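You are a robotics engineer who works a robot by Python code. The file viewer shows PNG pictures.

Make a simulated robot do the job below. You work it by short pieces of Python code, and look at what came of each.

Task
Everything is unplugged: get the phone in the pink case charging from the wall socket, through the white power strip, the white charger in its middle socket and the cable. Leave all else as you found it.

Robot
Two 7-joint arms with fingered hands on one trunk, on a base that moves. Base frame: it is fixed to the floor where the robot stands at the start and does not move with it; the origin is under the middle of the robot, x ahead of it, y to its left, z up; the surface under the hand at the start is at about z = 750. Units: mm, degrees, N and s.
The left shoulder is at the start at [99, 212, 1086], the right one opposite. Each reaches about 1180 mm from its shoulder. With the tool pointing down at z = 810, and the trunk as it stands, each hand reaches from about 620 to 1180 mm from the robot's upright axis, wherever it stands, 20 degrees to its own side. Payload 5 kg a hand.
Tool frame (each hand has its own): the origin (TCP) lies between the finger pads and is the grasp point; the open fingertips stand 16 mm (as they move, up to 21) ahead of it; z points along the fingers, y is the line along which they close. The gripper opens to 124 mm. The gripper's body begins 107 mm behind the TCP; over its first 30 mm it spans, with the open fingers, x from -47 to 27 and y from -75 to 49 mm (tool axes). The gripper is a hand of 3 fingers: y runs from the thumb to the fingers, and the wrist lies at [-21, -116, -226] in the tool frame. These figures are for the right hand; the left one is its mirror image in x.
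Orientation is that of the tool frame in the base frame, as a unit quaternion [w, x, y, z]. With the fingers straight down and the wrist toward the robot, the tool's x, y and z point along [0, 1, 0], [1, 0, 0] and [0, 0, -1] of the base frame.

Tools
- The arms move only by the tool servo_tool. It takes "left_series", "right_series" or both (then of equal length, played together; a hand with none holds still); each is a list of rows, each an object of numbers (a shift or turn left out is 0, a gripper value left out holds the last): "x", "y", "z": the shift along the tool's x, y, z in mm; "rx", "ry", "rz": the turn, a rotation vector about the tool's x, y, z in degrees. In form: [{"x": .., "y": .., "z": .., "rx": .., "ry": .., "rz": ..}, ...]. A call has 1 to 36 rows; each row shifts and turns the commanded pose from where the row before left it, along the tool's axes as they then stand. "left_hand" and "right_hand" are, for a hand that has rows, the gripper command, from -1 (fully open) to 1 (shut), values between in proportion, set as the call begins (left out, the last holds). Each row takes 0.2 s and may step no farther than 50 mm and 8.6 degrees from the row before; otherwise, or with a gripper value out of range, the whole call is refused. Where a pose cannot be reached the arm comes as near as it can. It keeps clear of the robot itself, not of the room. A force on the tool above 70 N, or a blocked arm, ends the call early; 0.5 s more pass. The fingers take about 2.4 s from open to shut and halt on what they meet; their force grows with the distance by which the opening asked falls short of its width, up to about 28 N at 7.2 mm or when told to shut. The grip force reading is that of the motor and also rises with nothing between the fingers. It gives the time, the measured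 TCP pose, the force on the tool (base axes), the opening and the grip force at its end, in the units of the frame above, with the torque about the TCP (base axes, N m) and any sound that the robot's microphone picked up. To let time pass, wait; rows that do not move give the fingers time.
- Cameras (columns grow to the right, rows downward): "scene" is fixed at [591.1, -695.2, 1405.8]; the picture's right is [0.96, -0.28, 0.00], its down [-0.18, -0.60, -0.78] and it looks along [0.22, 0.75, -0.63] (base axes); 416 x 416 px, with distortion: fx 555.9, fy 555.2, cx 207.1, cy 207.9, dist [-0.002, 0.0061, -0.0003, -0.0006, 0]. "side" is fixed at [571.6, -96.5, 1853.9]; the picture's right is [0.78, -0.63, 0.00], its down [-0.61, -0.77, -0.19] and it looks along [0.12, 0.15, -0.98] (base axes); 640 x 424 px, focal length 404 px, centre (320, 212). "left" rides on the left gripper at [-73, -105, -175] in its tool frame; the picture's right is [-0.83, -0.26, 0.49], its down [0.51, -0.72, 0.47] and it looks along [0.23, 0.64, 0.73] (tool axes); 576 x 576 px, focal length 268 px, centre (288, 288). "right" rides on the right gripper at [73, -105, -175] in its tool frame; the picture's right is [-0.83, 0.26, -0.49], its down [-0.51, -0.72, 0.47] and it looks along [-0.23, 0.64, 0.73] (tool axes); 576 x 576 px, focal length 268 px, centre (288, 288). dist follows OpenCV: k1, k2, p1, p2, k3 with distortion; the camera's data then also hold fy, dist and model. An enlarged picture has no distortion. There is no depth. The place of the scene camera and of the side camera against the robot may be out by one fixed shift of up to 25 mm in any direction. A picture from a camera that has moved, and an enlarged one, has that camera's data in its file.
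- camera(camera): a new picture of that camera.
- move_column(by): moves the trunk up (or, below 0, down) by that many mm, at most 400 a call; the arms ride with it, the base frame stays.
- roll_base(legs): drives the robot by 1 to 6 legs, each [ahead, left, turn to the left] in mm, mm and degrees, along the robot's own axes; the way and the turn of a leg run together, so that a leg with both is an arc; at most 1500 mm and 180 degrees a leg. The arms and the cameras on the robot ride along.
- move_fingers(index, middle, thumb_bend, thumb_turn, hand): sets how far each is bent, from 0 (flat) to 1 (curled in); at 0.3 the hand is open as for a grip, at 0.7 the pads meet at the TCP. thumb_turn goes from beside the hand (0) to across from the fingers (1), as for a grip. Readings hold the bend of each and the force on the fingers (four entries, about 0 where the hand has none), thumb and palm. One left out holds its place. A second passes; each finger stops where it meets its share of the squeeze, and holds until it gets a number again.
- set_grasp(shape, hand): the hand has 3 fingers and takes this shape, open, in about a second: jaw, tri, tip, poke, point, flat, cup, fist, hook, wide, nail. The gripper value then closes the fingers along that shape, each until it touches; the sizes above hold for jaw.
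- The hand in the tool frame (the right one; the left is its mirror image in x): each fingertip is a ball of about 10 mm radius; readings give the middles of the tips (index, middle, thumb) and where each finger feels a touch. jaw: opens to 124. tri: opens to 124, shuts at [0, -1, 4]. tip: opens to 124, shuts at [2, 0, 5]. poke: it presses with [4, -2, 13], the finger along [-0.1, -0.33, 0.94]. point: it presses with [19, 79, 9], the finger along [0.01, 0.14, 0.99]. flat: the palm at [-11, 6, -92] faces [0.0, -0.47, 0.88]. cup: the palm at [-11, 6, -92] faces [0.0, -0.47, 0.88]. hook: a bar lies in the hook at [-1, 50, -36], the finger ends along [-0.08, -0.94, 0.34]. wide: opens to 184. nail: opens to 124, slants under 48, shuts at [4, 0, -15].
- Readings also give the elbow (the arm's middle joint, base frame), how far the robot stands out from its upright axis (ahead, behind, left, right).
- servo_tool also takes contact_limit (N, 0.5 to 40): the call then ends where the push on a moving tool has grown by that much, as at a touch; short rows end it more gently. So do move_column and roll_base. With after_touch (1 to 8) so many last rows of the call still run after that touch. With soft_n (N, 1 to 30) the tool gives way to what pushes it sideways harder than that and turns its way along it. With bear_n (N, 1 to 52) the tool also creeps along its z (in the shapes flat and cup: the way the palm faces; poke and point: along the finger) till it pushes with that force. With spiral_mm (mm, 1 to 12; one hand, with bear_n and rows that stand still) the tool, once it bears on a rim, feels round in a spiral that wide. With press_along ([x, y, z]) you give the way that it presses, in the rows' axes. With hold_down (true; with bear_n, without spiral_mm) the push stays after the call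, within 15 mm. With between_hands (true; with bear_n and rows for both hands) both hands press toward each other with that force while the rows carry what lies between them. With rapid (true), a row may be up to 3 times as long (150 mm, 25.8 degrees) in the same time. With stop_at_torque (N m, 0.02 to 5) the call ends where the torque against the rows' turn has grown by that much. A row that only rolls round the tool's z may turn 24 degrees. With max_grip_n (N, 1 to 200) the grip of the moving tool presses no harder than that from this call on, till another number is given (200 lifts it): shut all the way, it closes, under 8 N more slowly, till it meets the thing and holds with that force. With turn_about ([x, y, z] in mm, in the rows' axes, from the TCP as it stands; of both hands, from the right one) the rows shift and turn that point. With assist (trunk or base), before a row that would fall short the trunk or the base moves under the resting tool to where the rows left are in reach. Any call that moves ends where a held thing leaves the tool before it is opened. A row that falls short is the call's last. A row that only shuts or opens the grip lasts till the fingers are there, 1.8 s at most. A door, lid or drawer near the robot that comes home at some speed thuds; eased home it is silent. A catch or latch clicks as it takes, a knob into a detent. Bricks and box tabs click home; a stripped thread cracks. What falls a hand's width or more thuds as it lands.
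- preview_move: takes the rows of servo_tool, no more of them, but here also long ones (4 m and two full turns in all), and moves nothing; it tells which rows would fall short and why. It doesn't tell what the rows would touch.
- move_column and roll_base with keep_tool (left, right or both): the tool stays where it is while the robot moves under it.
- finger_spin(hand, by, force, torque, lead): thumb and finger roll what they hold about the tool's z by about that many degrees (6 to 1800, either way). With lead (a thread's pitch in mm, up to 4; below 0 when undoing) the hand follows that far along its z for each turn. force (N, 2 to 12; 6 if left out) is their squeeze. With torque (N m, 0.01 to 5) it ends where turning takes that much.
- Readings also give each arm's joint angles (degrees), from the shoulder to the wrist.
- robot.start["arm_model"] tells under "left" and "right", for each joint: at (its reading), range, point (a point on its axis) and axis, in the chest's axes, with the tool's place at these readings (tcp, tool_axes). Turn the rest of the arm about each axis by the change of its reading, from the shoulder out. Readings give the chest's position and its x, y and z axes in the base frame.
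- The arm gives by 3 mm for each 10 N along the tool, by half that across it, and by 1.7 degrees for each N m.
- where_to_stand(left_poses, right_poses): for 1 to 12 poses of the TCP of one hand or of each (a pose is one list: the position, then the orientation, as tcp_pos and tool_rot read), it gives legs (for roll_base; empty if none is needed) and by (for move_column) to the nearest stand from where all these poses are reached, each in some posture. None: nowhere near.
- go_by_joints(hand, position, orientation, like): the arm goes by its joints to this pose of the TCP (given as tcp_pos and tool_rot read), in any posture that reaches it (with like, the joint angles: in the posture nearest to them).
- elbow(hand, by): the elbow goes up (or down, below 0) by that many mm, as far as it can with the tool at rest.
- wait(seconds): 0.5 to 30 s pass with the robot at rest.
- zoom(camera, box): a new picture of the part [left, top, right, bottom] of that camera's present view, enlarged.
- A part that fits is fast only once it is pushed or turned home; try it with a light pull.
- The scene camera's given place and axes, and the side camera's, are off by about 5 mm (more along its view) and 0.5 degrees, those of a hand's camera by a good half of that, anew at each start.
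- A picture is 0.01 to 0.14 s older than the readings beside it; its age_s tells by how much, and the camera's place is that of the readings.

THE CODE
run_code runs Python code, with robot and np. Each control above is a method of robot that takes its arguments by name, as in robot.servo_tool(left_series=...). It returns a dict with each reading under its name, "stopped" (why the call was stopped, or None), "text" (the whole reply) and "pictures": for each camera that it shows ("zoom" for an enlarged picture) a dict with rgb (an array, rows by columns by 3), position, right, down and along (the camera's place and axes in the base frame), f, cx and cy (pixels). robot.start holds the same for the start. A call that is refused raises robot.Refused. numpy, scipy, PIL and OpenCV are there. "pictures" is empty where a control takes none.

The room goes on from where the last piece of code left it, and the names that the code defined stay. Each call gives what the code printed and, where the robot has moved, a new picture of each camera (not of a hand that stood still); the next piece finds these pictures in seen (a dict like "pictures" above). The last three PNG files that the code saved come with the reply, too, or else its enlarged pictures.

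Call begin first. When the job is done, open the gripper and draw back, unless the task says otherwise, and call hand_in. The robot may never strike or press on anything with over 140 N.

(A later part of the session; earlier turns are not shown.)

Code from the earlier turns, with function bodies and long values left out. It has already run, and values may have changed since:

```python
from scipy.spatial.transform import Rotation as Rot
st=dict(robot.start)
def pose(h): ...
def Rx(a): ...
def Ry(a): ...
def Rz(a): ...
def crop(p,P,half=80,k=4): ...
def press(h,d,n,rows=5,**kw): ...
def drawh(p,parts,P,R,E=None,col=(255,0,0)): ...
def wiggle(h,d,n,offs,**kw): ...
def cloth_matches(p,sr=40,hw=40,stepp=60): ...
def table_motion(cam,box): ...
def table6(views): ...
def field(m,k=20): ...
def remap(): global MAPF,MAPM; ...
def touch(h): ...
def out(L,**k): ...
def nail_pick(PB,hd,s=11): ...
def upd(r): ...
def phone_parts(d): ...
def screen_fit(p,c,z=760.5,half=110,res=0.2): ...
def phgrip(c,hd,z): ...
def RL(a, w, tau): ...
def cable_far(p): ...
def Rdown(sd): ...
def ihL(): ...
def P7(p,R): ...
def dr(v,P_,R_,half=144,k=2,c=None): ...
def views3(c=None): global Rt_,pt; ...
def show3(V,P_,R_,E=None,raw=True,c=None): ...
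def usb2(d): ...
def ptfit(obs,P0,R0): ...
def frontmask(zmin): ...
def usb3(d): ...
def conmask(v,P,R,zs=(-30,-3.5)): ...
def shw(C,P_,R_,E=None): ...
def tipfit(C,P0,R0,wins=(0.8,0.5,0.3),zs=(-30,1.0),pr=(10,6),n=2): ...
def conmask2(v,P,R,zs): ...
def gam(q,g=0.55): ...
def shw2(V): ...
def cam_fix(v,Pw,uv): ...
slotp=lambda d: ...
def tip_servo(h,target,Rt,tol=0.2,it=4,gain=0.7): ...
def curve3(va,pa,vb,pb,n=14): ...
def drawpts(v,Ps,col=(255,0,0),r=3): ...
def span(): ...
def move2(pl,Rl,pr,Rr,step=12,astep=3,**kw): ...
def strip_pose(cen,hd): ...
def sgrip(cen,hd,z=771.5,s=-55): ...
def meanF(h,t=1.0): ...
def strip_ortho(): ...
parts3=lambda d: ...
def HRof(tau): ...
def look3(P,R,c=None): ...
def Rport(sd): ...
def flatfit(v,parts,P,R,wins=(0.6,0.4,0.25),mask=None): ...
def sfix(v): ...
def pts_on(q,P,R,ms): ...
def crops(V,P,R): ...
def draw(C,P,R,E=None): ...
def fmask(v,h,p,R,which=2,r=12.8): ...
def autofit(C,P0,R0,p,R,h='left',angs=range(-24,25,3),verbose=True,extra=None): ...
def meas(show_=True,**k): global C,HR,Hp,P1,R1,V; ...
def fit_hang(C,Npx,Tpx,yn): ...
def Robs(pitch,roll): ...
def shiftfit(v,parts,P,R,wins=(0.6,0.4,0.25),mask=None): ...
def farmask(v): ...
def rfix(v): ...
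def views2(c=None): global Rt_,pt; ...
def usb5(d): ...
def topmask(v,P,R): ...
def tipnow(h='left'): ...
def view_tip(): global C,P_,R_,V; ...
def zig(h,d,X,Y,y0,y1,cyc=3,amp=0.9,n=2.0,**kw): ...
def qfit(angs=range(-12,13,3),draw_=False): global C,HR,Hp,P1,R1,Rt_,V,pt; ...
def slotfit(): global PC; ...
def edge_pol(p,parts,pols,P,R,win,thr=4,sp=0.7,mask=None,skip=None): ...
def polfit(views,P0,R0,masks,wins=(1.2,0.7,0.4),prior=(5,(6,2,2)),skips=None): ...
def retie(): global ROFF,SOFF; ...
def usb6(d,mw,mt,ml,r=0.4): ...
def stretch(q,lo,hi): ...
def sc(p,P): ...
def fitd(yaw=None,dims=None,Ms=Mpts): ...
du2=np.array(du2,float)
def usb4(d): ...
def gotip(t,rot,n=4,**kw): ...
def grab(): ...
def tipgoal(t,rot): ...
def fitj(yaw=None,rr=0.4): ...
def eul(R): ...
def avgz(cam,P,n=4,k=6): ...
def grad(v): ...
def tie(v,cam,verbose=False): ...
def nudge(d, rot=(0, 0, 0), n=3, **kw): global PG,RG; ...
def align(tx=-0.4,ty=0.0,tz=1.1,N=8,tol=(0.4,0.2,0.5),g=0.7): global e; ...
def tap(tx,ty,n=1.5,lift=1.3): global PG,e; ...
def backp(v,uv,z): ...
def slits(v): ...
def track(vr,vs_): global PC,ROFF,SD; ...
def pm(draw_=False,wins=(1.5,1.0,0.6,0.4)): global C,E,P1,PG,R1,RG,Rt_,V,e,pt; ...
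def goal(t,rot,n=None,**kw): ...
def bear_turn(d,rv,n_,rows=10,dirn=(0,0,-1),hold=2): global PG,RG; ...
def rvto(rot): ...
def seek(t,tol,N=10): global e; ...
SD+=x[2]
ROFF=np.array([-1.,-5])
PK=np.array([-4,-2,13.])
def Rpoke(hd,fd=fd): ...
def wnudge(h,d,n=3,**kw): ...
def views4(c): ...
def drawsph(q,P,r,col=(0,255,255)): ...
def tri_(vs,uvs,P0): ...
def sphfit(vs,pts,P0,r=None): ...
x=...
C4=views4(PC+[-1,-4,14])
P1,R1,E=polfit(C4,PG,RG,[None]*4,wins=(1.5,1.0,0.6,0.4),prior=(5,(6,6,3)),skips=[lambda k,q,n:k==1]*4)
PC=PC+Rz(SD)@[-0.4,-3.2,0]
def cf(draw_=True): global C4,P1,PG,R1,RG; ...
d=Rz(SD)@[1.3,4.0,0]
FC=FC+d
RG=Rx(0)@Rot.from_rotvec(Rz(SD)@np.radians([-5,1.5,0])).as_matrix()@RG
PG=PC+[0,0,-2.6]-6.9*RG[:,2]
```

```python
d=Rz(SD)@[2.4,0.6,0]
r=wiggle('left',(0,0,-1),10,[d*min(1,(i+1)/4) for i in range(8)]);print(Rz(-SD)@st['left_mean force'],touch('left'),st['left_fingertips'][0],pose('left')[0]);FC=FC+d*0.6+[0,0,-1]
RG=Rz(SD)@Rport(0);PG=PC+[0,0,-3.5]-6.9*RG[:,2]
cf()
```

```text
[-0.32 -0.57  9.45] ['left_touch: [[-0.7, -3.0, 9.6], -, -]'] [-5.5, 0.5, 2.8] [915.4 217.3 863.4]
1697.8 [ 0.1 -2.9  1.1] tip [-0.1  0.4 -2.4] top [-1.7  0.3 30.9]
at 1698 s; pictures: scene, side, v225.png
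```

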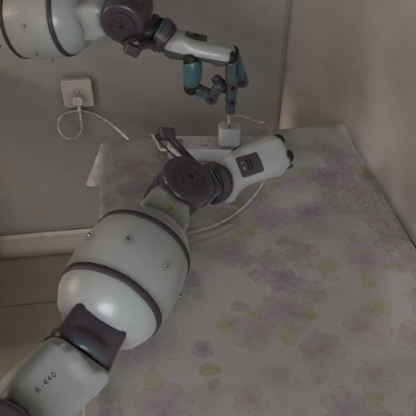

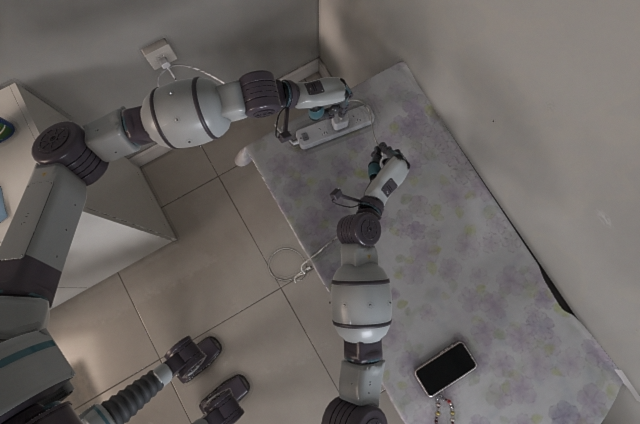

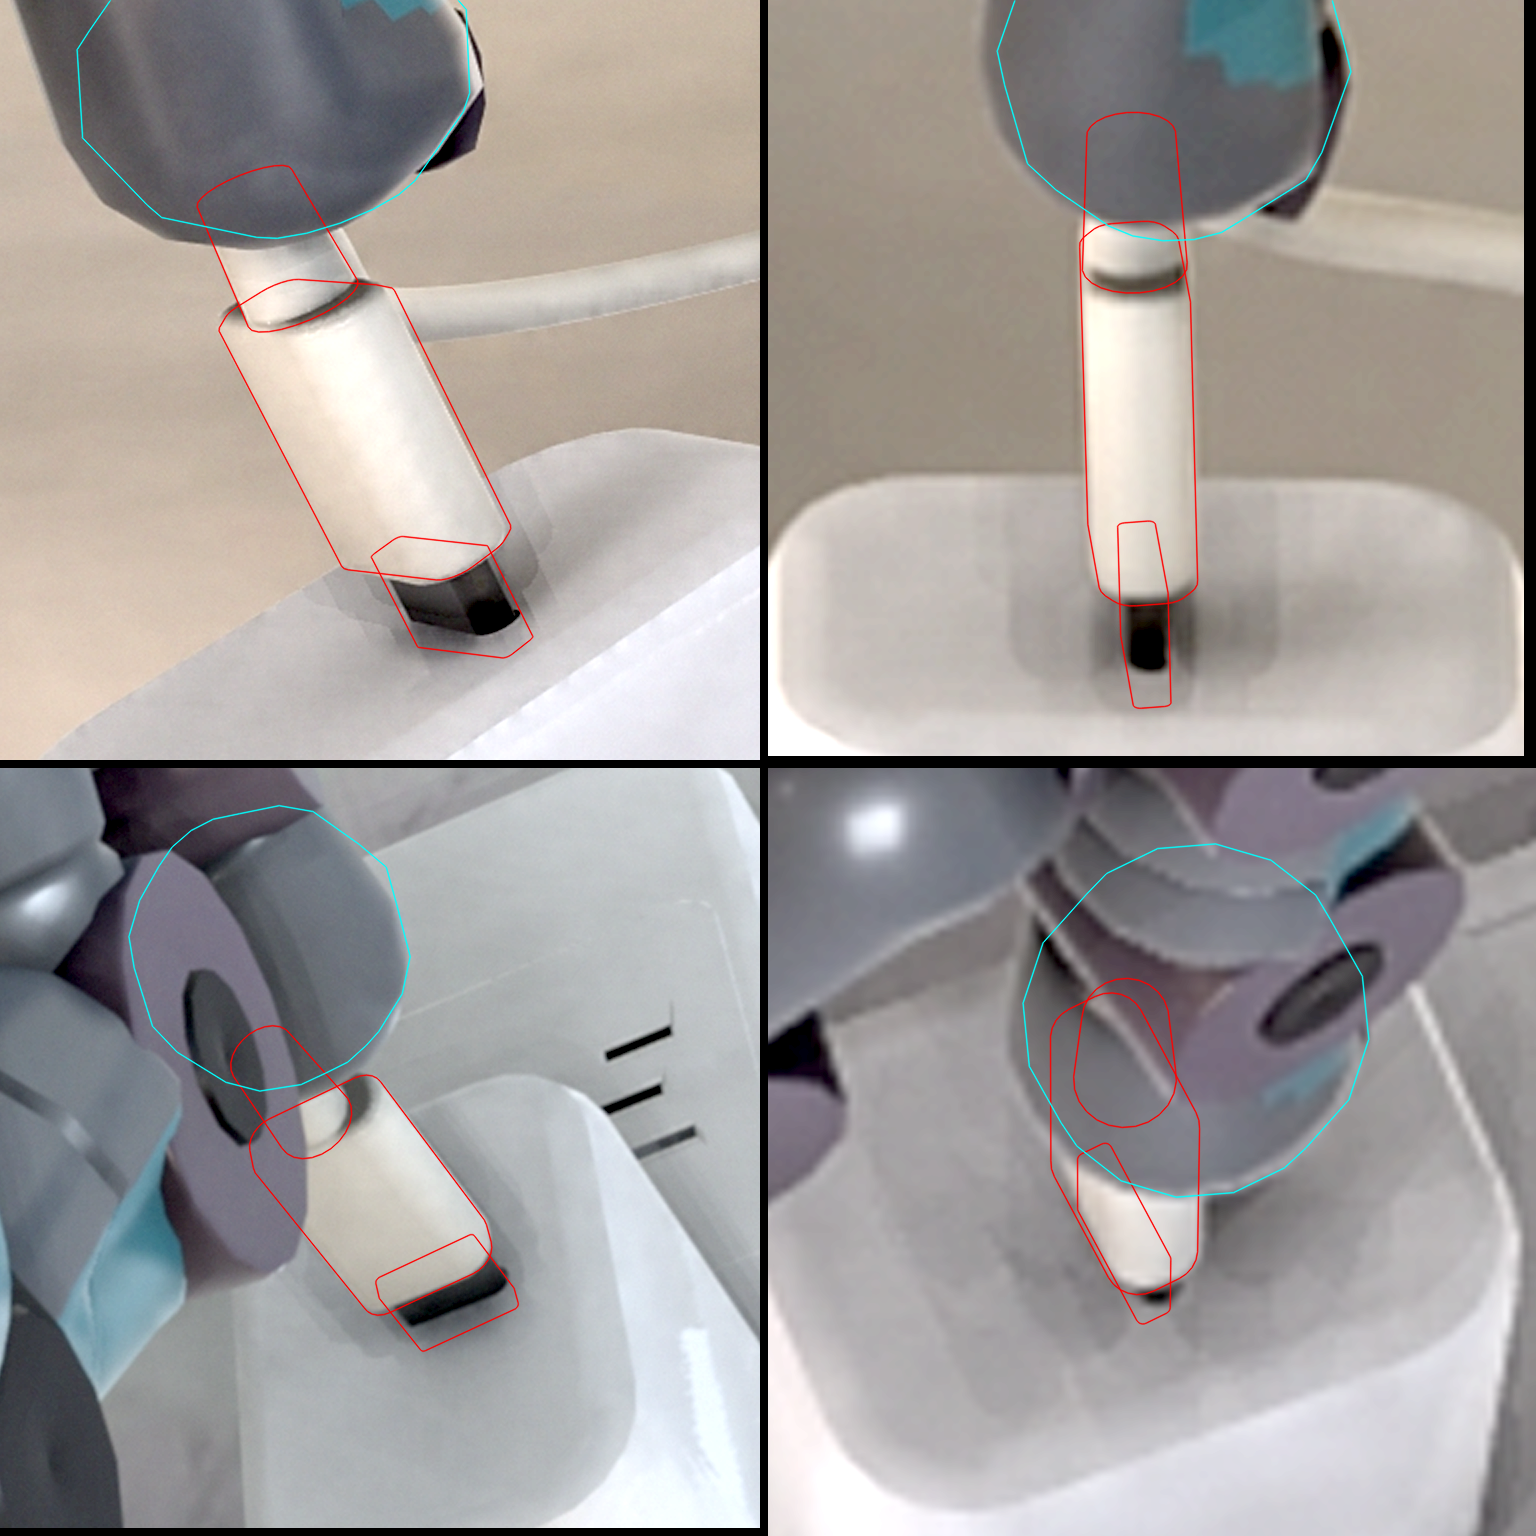

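```python
import inspect,time
p0=pose('left')[0].copy()
r=press('left',(0,0,-1),14,rows=8)
print(r['text'][:1500])
print(pose('left')[0]-p0)
cf()
```

```text
clock: 1700.1
left_tcp_pos: [915.8, 216.3, 834.1]
left_tool_rot: [0.164, 0.776, 0.606, 0.063]
left_ft_force: [-0.8, -1.6, 2.5]
left_mean force: [0.04, -0.49, 4.06]
left_moment: [0.02, 0.04, 0.01]
left_width: 0.0
left_gripper_force: 0.0
left_shape: poke
left_bend: [0.71, 0.93, 1.0, 1.0]
left_finger forces: [2.7, 0.0, 0.0, 0.0, 0.0, 0.0]
left_fingertips: [[-5.1, -2.0, 3.2], [12.9, -3.9, -57.7], [-8.5, -5.4, -48.9]]
left_touch: [[0.2, -1.9, 10.4], -, -]
left_joint angles: [85.2, 51.6, -51.3, 87.7, 57.0, -40.0, 19.2]
left_elbow: [336.9, 470.5, 970.4]
right_tcp_pos: [952.0, 81.8, 817.1]
right_tool_rot: [-0.081, 0.652, 0.615, 0.435]
right_ft_force: [-1.0, -0.8, 0.9]
right_mean force: [-0.08, -0.06, -0.12]
right_moment: [0.0, 0.01, 0.01]
right_width: 0.2
right_gripper_force: 9.4
right_shape: tip
right_bend: [0.7, 1.0, 0.7, 1.0]
right_finger forces: [0.0, 0.1, 0.1, 0.0, 0.0, 0.1]
right_fingertips: [[4.9, 3.2, 4.7], [-13.3, -1.6, -71.4], [0.4, -13.7, 5.7]]
right_joint angles: [84.7, 13.1, -62.4, 77.0, -8.0, -35.4, 103.3]
right_elbow: [460.0, -385.4, 870.5]
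left joints allow a turn about the tool's z of: [160.0, -170.0]
trunk travel left (down, up): [-342.0, 222.0]
robot x, y, heading: [-14.3, -102.0, 0.3]
stands out: [990.0, 286.0, 662.0, 383.0]
chest position: [59.4, -101.6, 1159.6]
chest axes: [[0.8392, 0.0049, -0.5438], [-0.0057, 1.0, 0.0002], [0.5438, 0.0029, 0.8392]]
[  0.4  -1.  -29.3]
1700.1 [  1.1 -10.6  12.4] tip [ 3.3  2.3 -1.7] top [-2.6  0.3 31.1]
at 1700 s; pictures: scene, left, side, v226.png
```

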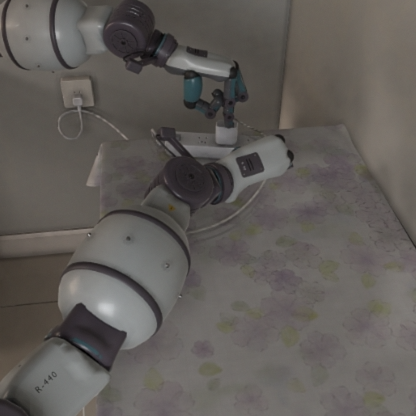

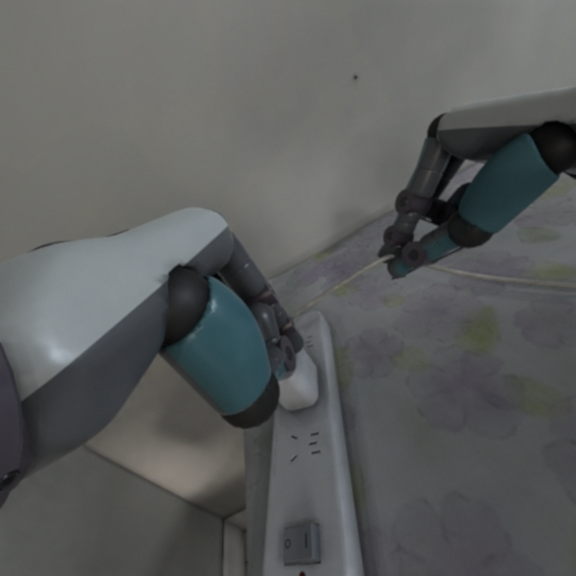

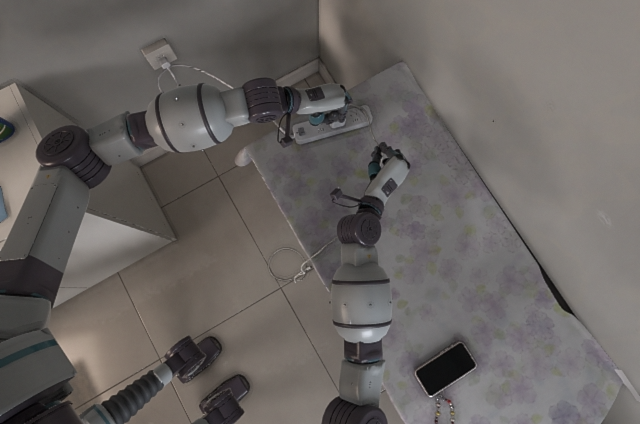

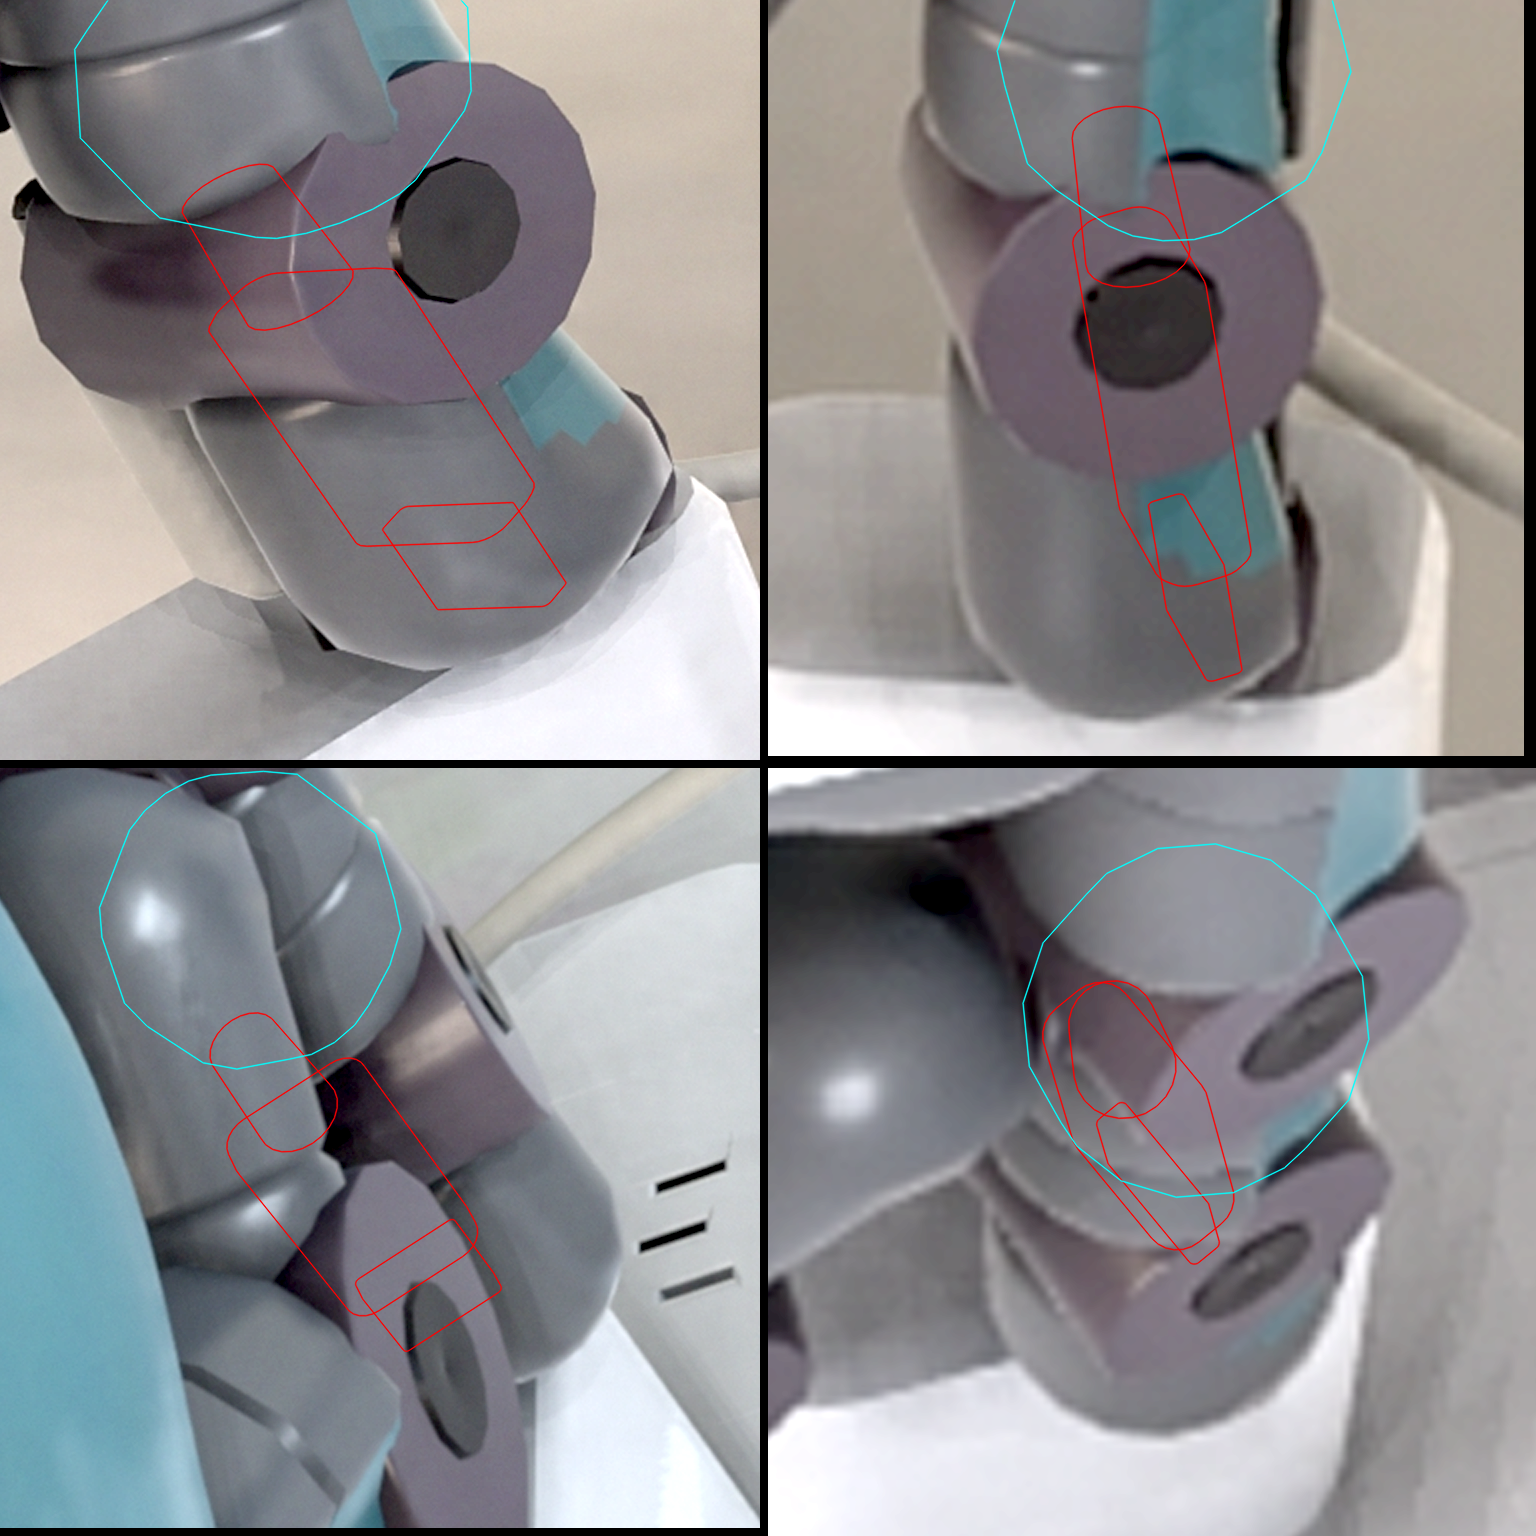

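```python
c=PC+[0,0,10]
out([gam(crop(rfix(avgz('right',c,1)),c,400,2),0.7),gam(crop(avgz('scene',c,4),c,130,6),0.7),gam(crop(avgz('left',c,1),c,400,2),0.7),gam(crop(avgz('side',c,3),c,100,8),0.7)],ncol=2)
```

```text
at 1700 s; pictures: none, as the robot has not moved
```

```python
c=PC+[0,0,10]
ims=[gam(crop(rfix(avgz('right',c,1)),c,400,1),0.7),gam(crop(avgz('scene',c,4),c,130,3),0.7),gam(crop(avgz('left',c,1),c,400,1),0.7),gam(crop(avgz('side',c,3),c,100,4),0.7)]
out(ims,ncol=2)
```

```text
at 1700 s; pictures: v228.png
```

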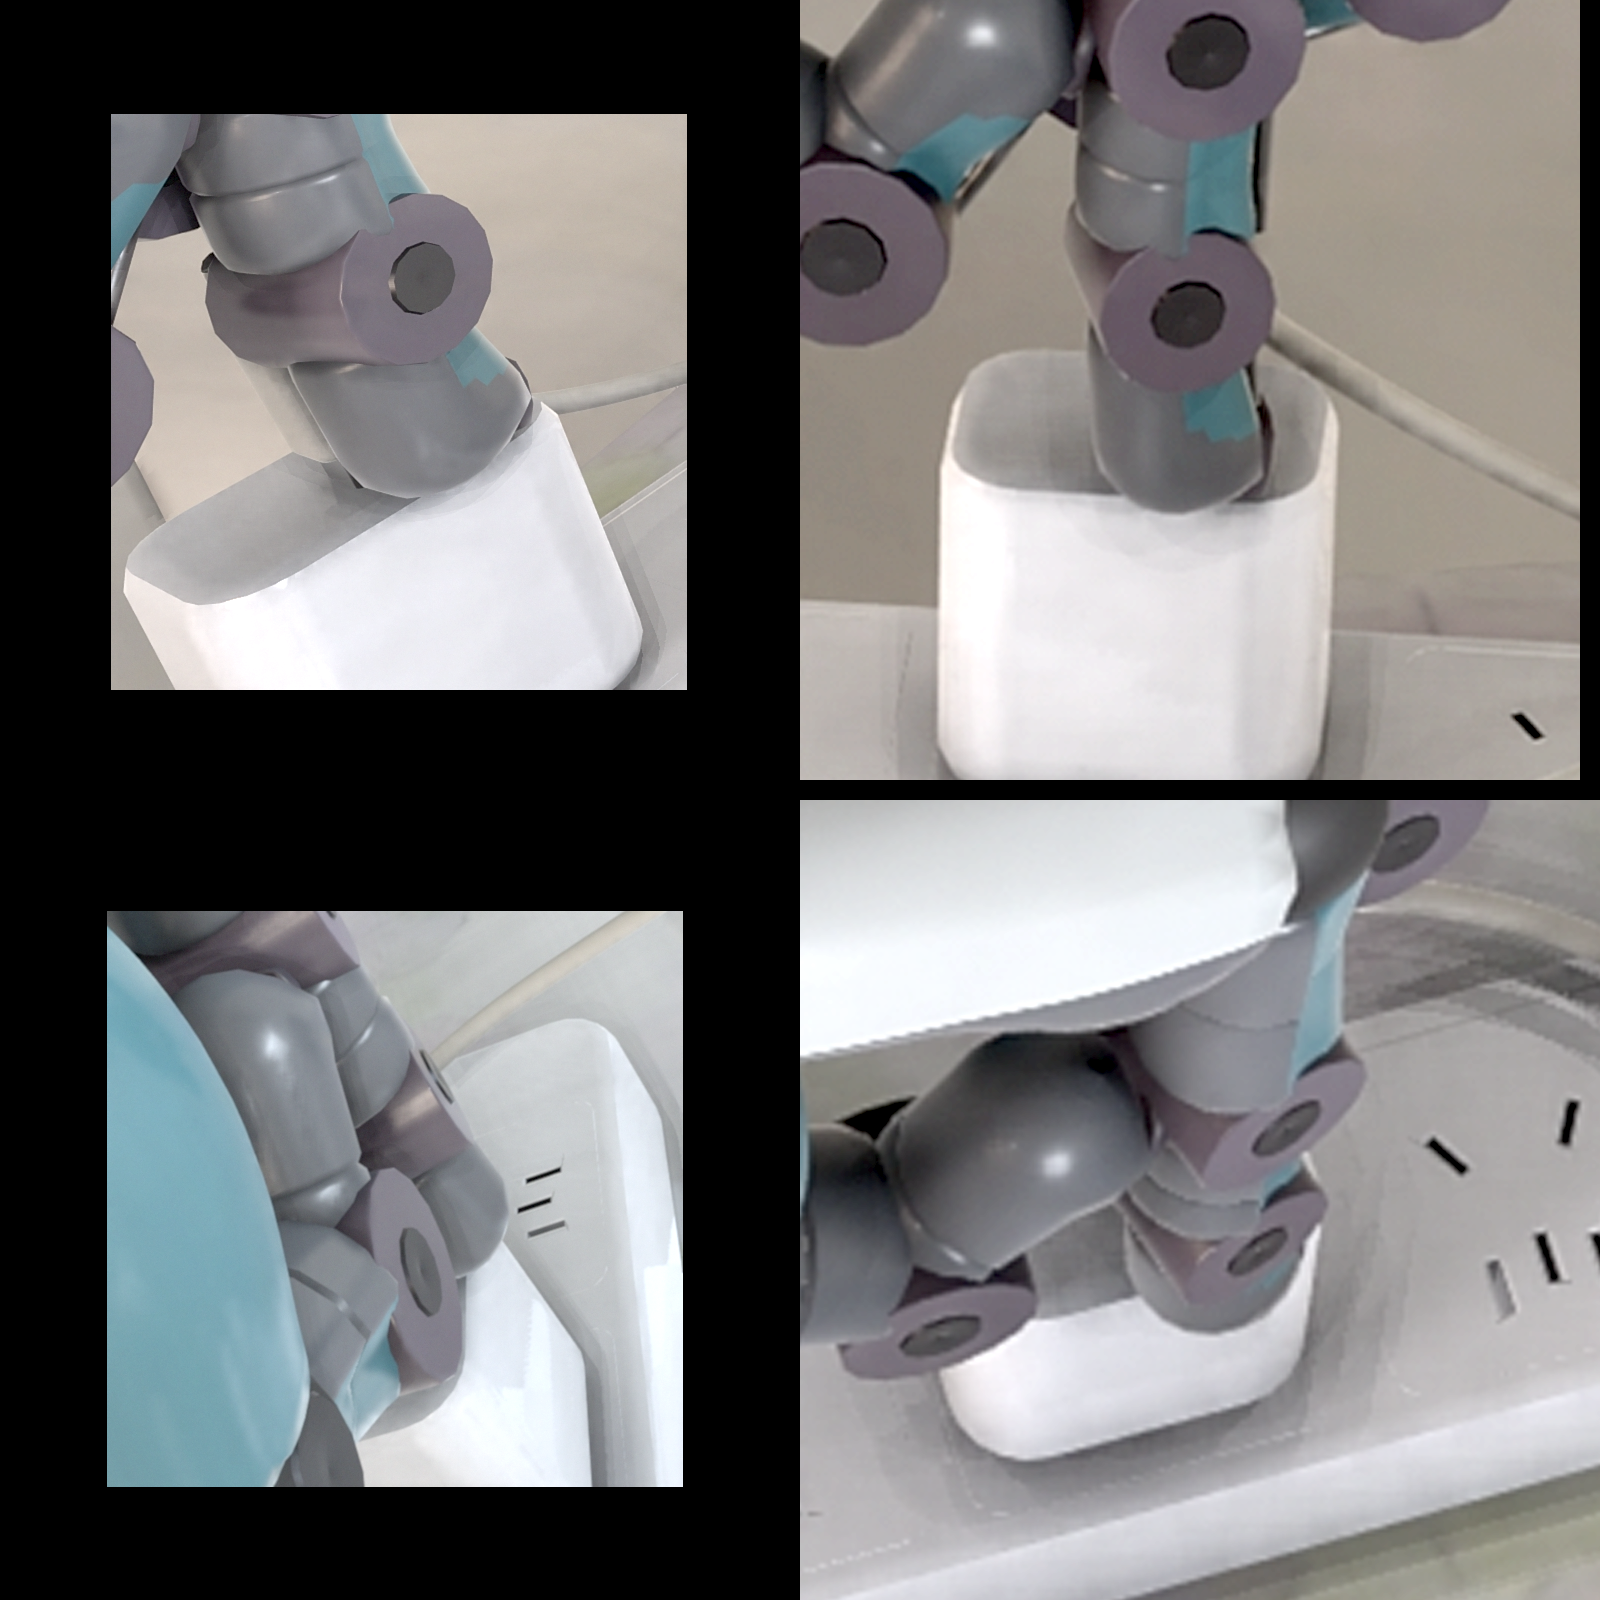

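```python
wnudge('left',Rz(SD)@np.array([0,-4,2.5]),3)
wnudge('left',Rz(SD)@np.array([0,-12,3]),4)
print(pose('left')[0],meanF('left',0.6))
wnudge('left',Rz(SD)@np.array([0,-3,45]),6)
c=PC+[0,8,10]
ims=[gam(crop(rfix(avgz('right',c,1)),c,260,1.5 if 0 else 1),0.7),gam(crop(avgz('scene',c,4),c,100,4),0.7),gam(crop(avgz('left',c,1),c,260,1),0.7),gam(crop(avgz('side',c,3),c,80,5),0.7)]
out(ims,ncol=2)
```

```text
[911.2 201.2 838. ] [0.04 0.11 0.43]
at 1705 s; pictures: scene, left, side, v229.png
```

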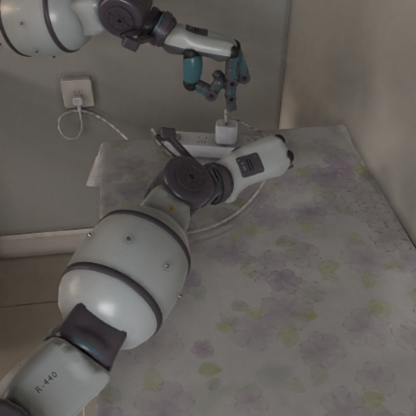

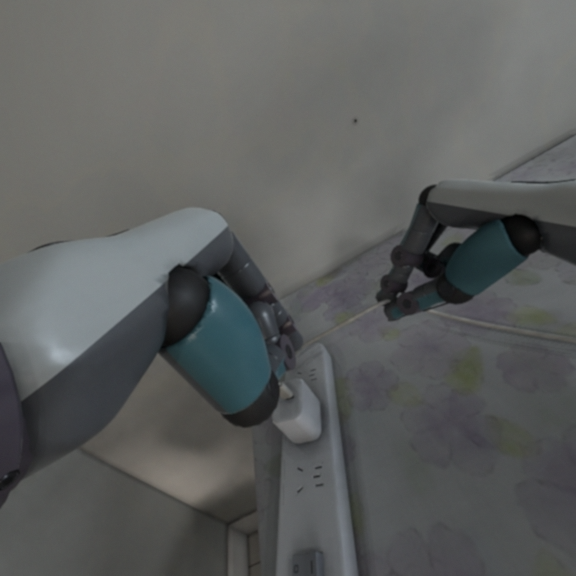

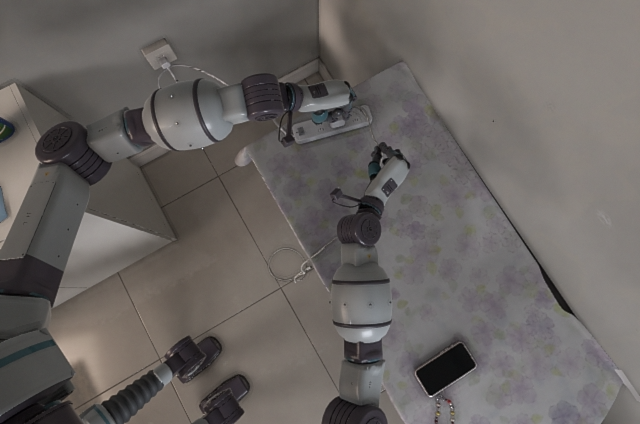

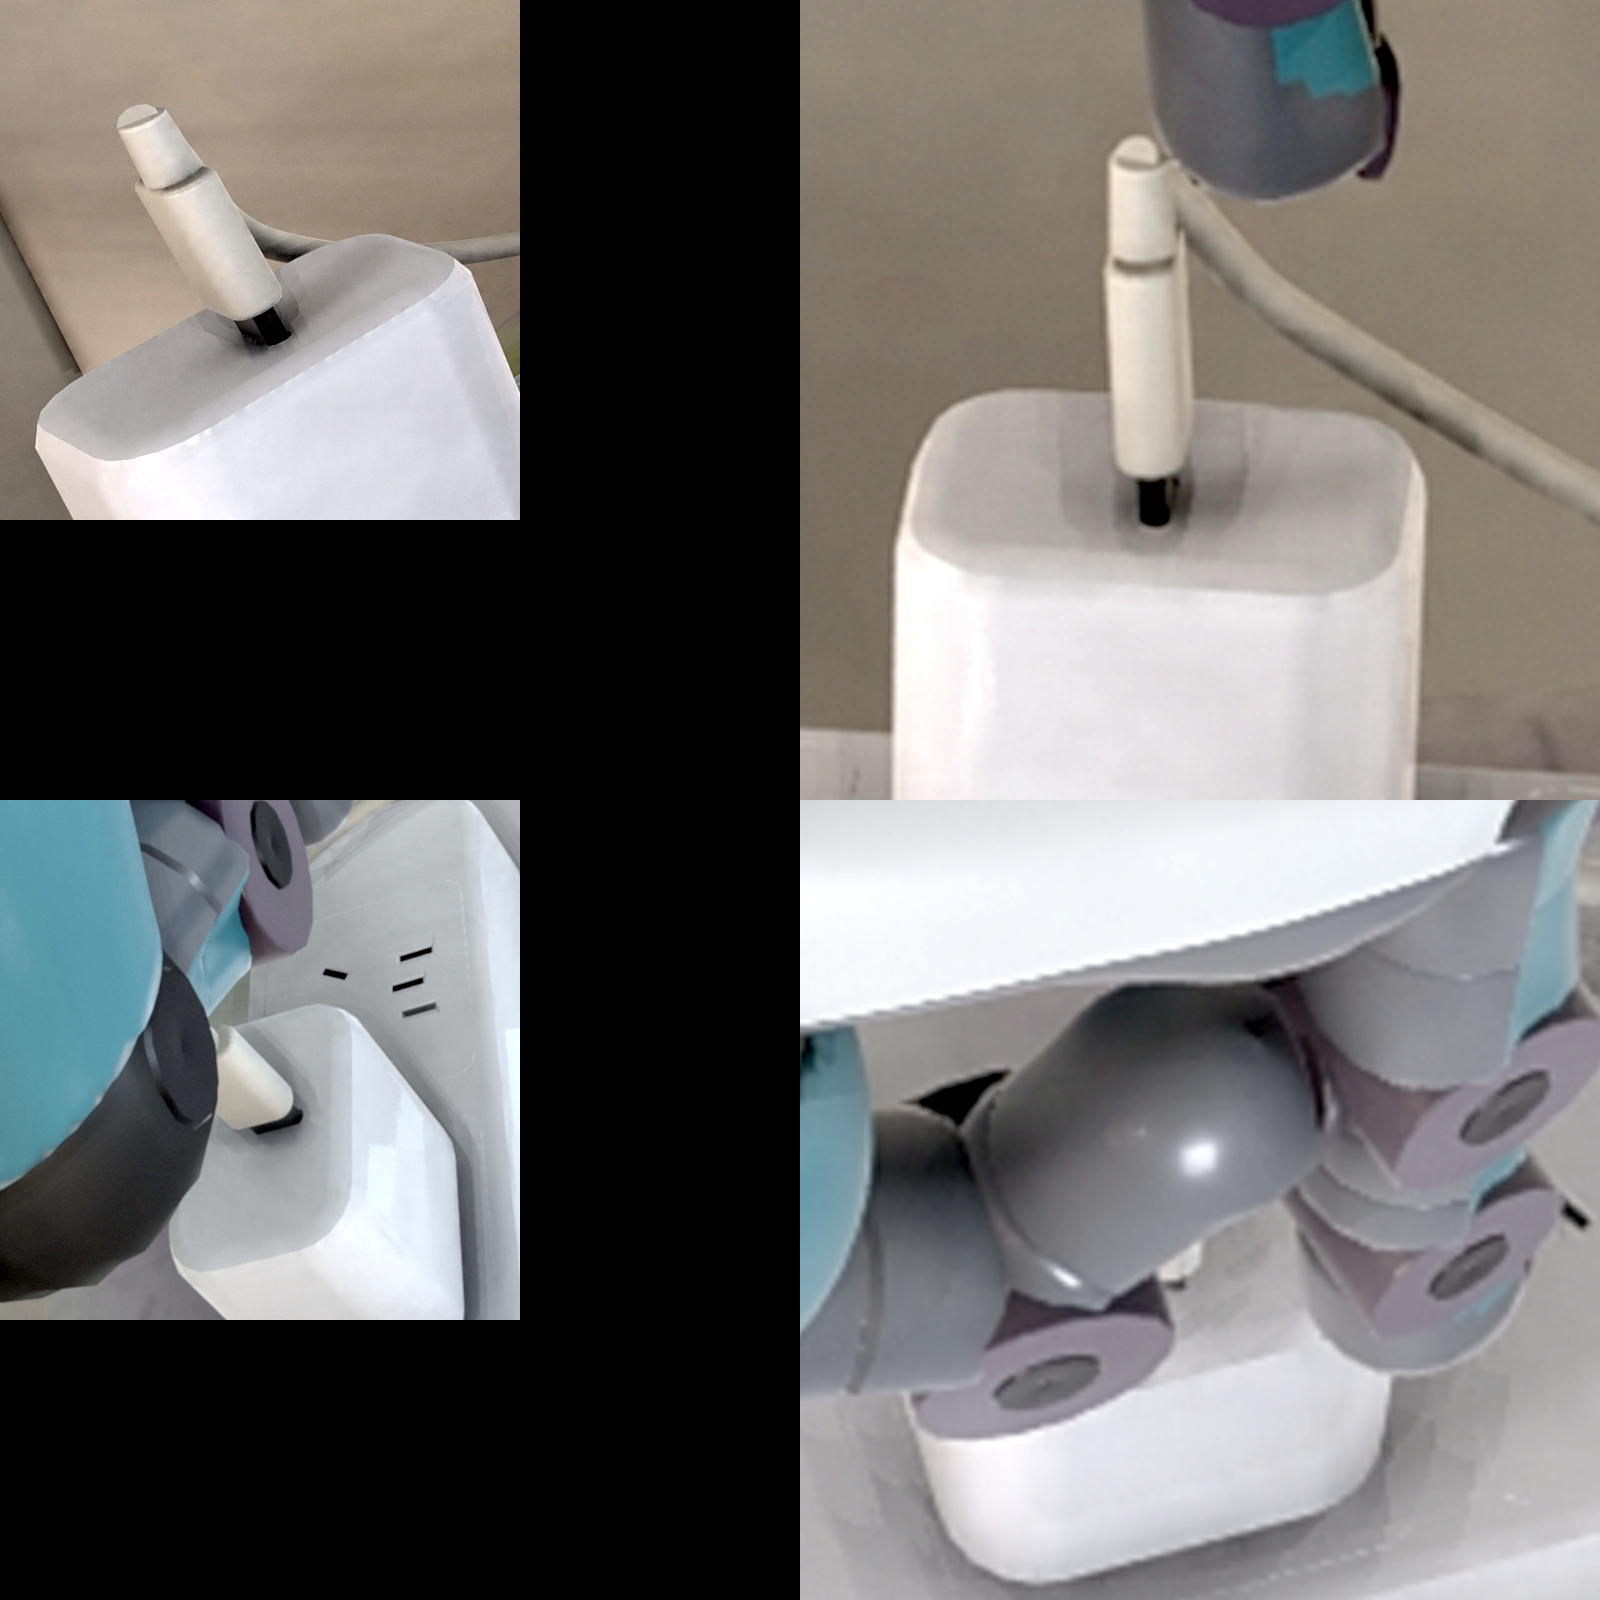

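```python
wnudge('left',Rz(SD)@np.array([-10,10,50]),5)
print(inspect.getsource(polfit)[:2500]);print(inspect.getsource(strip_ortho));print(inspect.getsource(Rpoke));print(PK);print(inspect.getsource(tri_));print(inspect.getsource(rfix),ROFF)
c=PC+[0,7,15]
C4=views4(c)
out([drawh(q,usb5(du2),PG*0+PC+[0,7,4.5],Rz(SD)@np.array([[0,1,0],[1,0,0],[0,0,-1.]])) for q in C4],ncol=2)
```

```text
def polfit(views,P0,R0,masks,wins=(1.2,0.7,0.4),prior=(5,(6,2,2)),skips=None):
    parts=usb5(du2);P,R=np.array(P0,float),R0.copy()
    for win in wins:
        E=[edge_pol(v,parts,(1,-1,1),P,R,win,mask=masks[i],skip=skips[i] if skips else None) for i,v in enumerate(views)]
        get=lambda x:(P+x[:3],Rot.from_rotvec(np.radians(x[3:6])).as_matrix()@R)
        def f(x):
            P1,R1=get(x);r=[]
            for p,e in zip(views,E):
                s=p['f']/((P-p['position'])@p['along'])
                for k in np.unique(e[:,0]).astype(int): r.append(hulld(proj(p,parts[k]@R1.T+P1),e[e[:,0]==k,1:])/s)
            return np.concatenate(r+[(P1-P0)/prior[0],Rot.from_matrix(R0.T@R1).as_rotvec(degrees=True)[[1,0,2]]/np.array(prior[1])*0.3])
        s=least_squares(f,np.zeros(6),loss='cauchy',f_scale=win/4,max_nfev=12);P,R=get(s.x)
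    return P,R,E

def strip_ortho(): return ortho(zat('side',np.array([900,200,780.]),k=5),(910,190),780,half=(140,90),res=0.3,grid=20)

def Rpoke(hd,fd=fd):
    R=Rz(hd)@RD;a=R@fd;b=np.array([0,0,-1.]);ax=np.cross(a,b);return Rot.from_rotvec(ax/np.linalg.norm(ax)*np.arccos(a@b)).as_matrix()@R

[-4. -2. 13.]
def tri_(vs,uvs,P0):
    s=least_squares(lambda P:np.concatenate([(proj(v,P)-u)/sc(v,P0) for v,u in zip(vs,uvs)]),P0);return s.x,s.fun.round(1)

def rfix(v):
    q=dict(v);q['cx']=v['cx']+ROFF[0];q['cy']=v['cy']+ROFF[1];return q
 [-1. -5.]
at 1706 s; pictures: scene, left, side, v230.png
```

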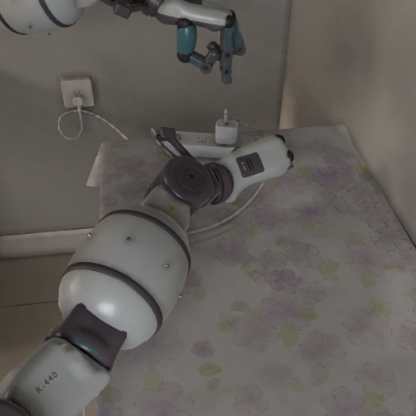

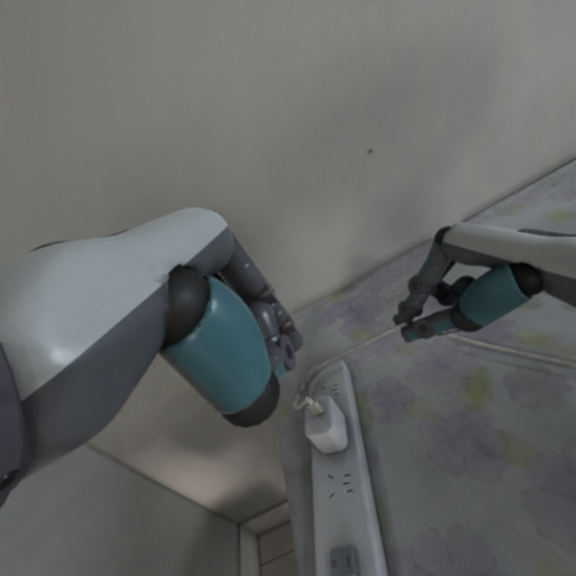

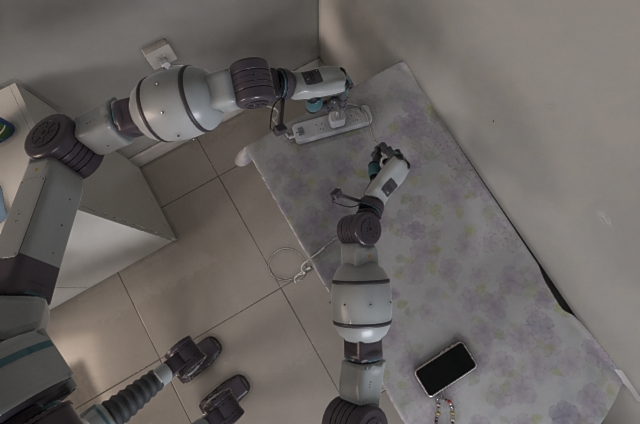

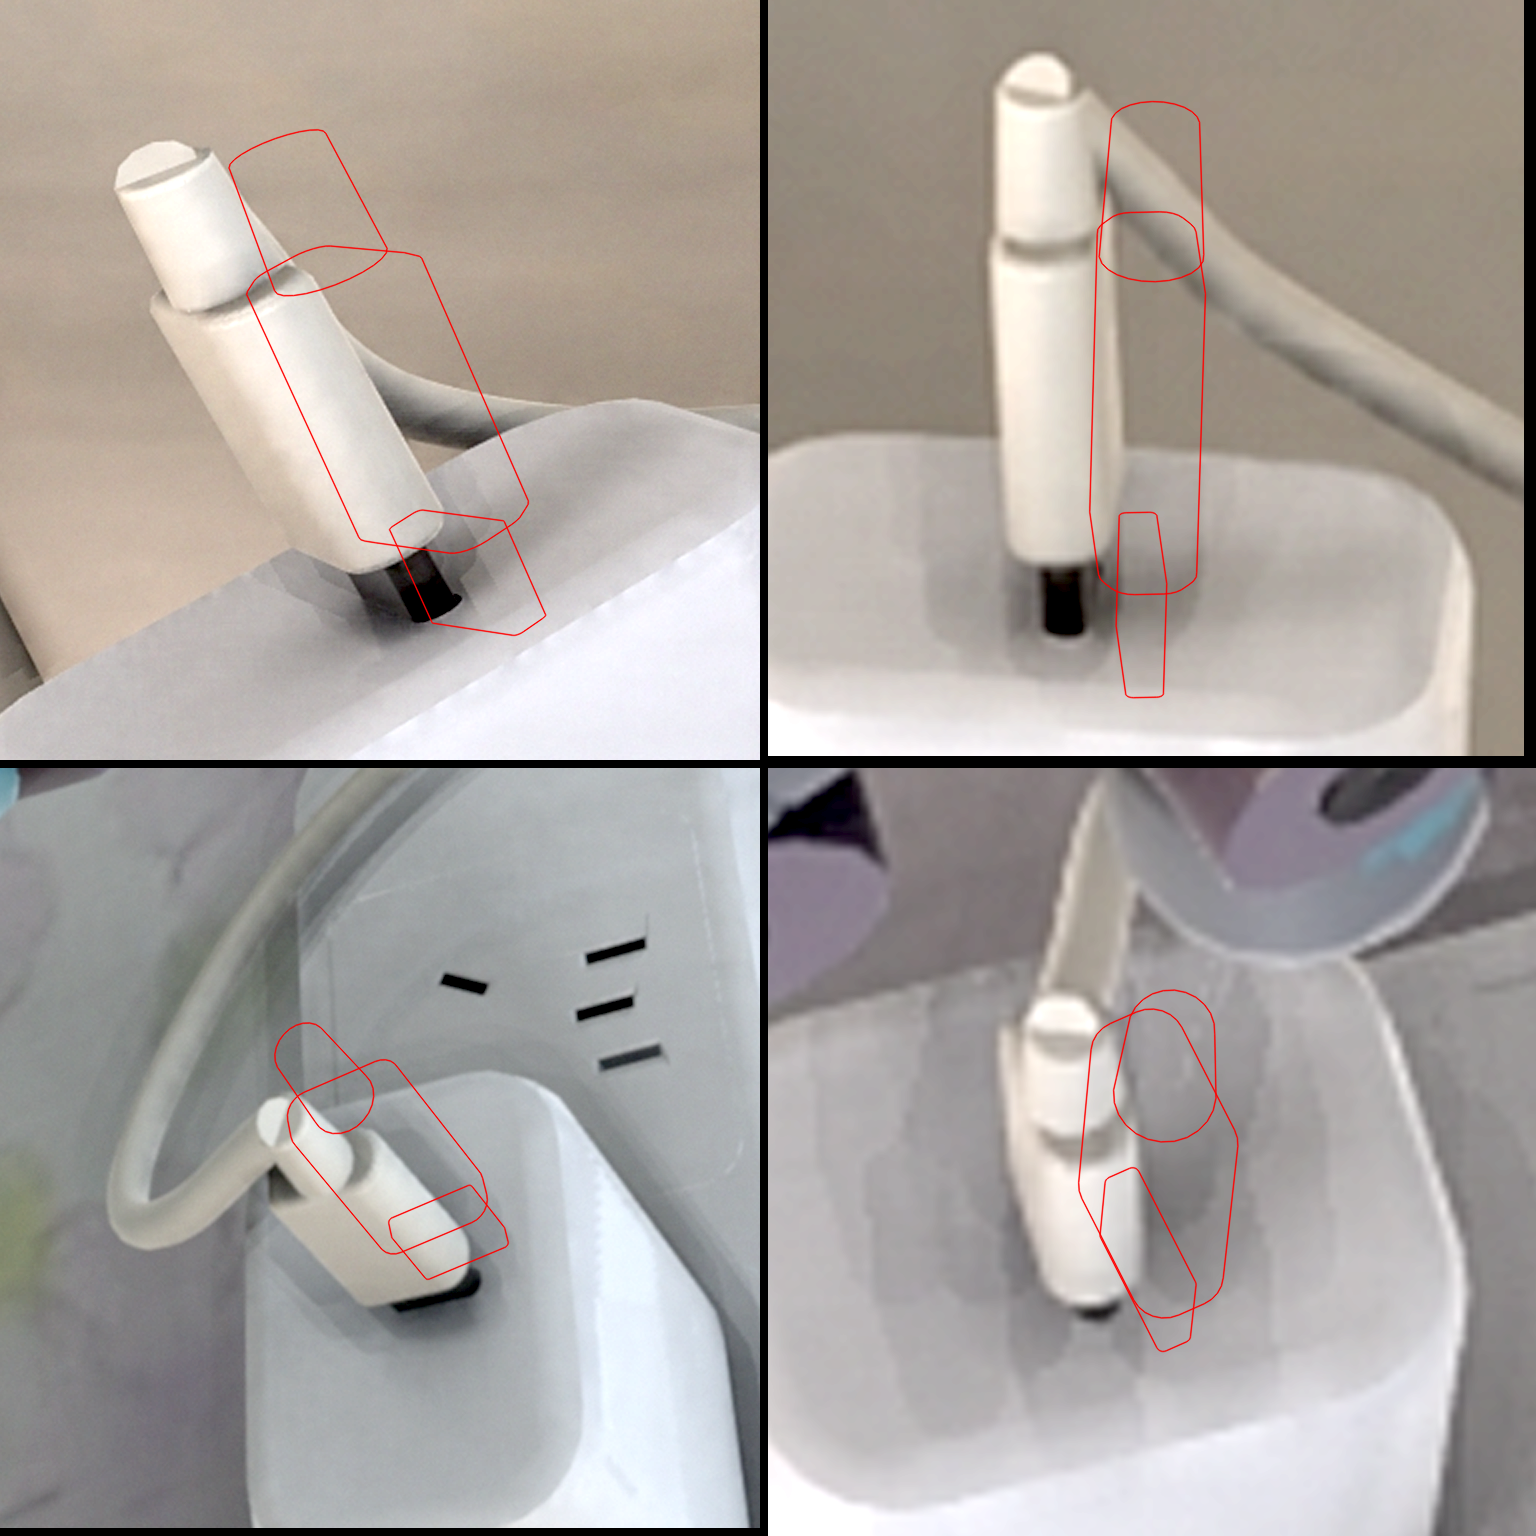

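```python
Rv=Rz(SD)@np.array([[0,1,0],[1,0,0],[0,0,-1.]])
vs=[C4[0],C4[1],C4[3]]
Pt,res=tri_(vs,[np.array([160,163.]),np.array([1037-768,80.]),np.array([1062-768,1018-768.])],PC+[0,7,31]);print(Pt,res)
R0=Rz(SD)@Ry(-3.5)@np.array([[0,1,0],[1,0,0],[0,0,-1.]])
P1,R1,E=polfit(vs,Pt+26.8*R0[:,2],R0,[None]*3,wins=(1.5,1.0,0.6,0.4),prior=(5,(6,6,6)),skips=[lambda k,q,n:k==1]*3)
print(P1,eul(R1),'tip',P1+6.9*R1[:,2],'top',P1-26.4*R1[:,2])
out([drawh(q,usb5(du2),P1,R1) for q in C4],ncol=2)
PALM=np.array([11,6,-92.]);pn=np.array([0,-0.47,0.88]);pn/=np.linalg.norm(pn)
wnudge('left',[0,0,20],2)
r=upd(robot.set_grasp(shape='flat',hand='left'));print(st['left_fingertips'],(np.array(st['left_fingertips'])-PALM)@pn)
```

```text
[912.68 224.98 854.8 ] [-0.7  0.4  0.8 -0.2  0.3  0.4]
[912.95 221.86 829.14] [ 1.2 -4.  -8.6] tip [913.45 221.82 822.25] top [911.03 222.03 855.47]
[[-14.5, 113.4, -24.5], [14.5, 128.2, -20.9], [-55.4, 66.3, -56.6]] [8.94 5.15 2.82]
at 1708 s; pictures: scene, left, side, v231.png
```

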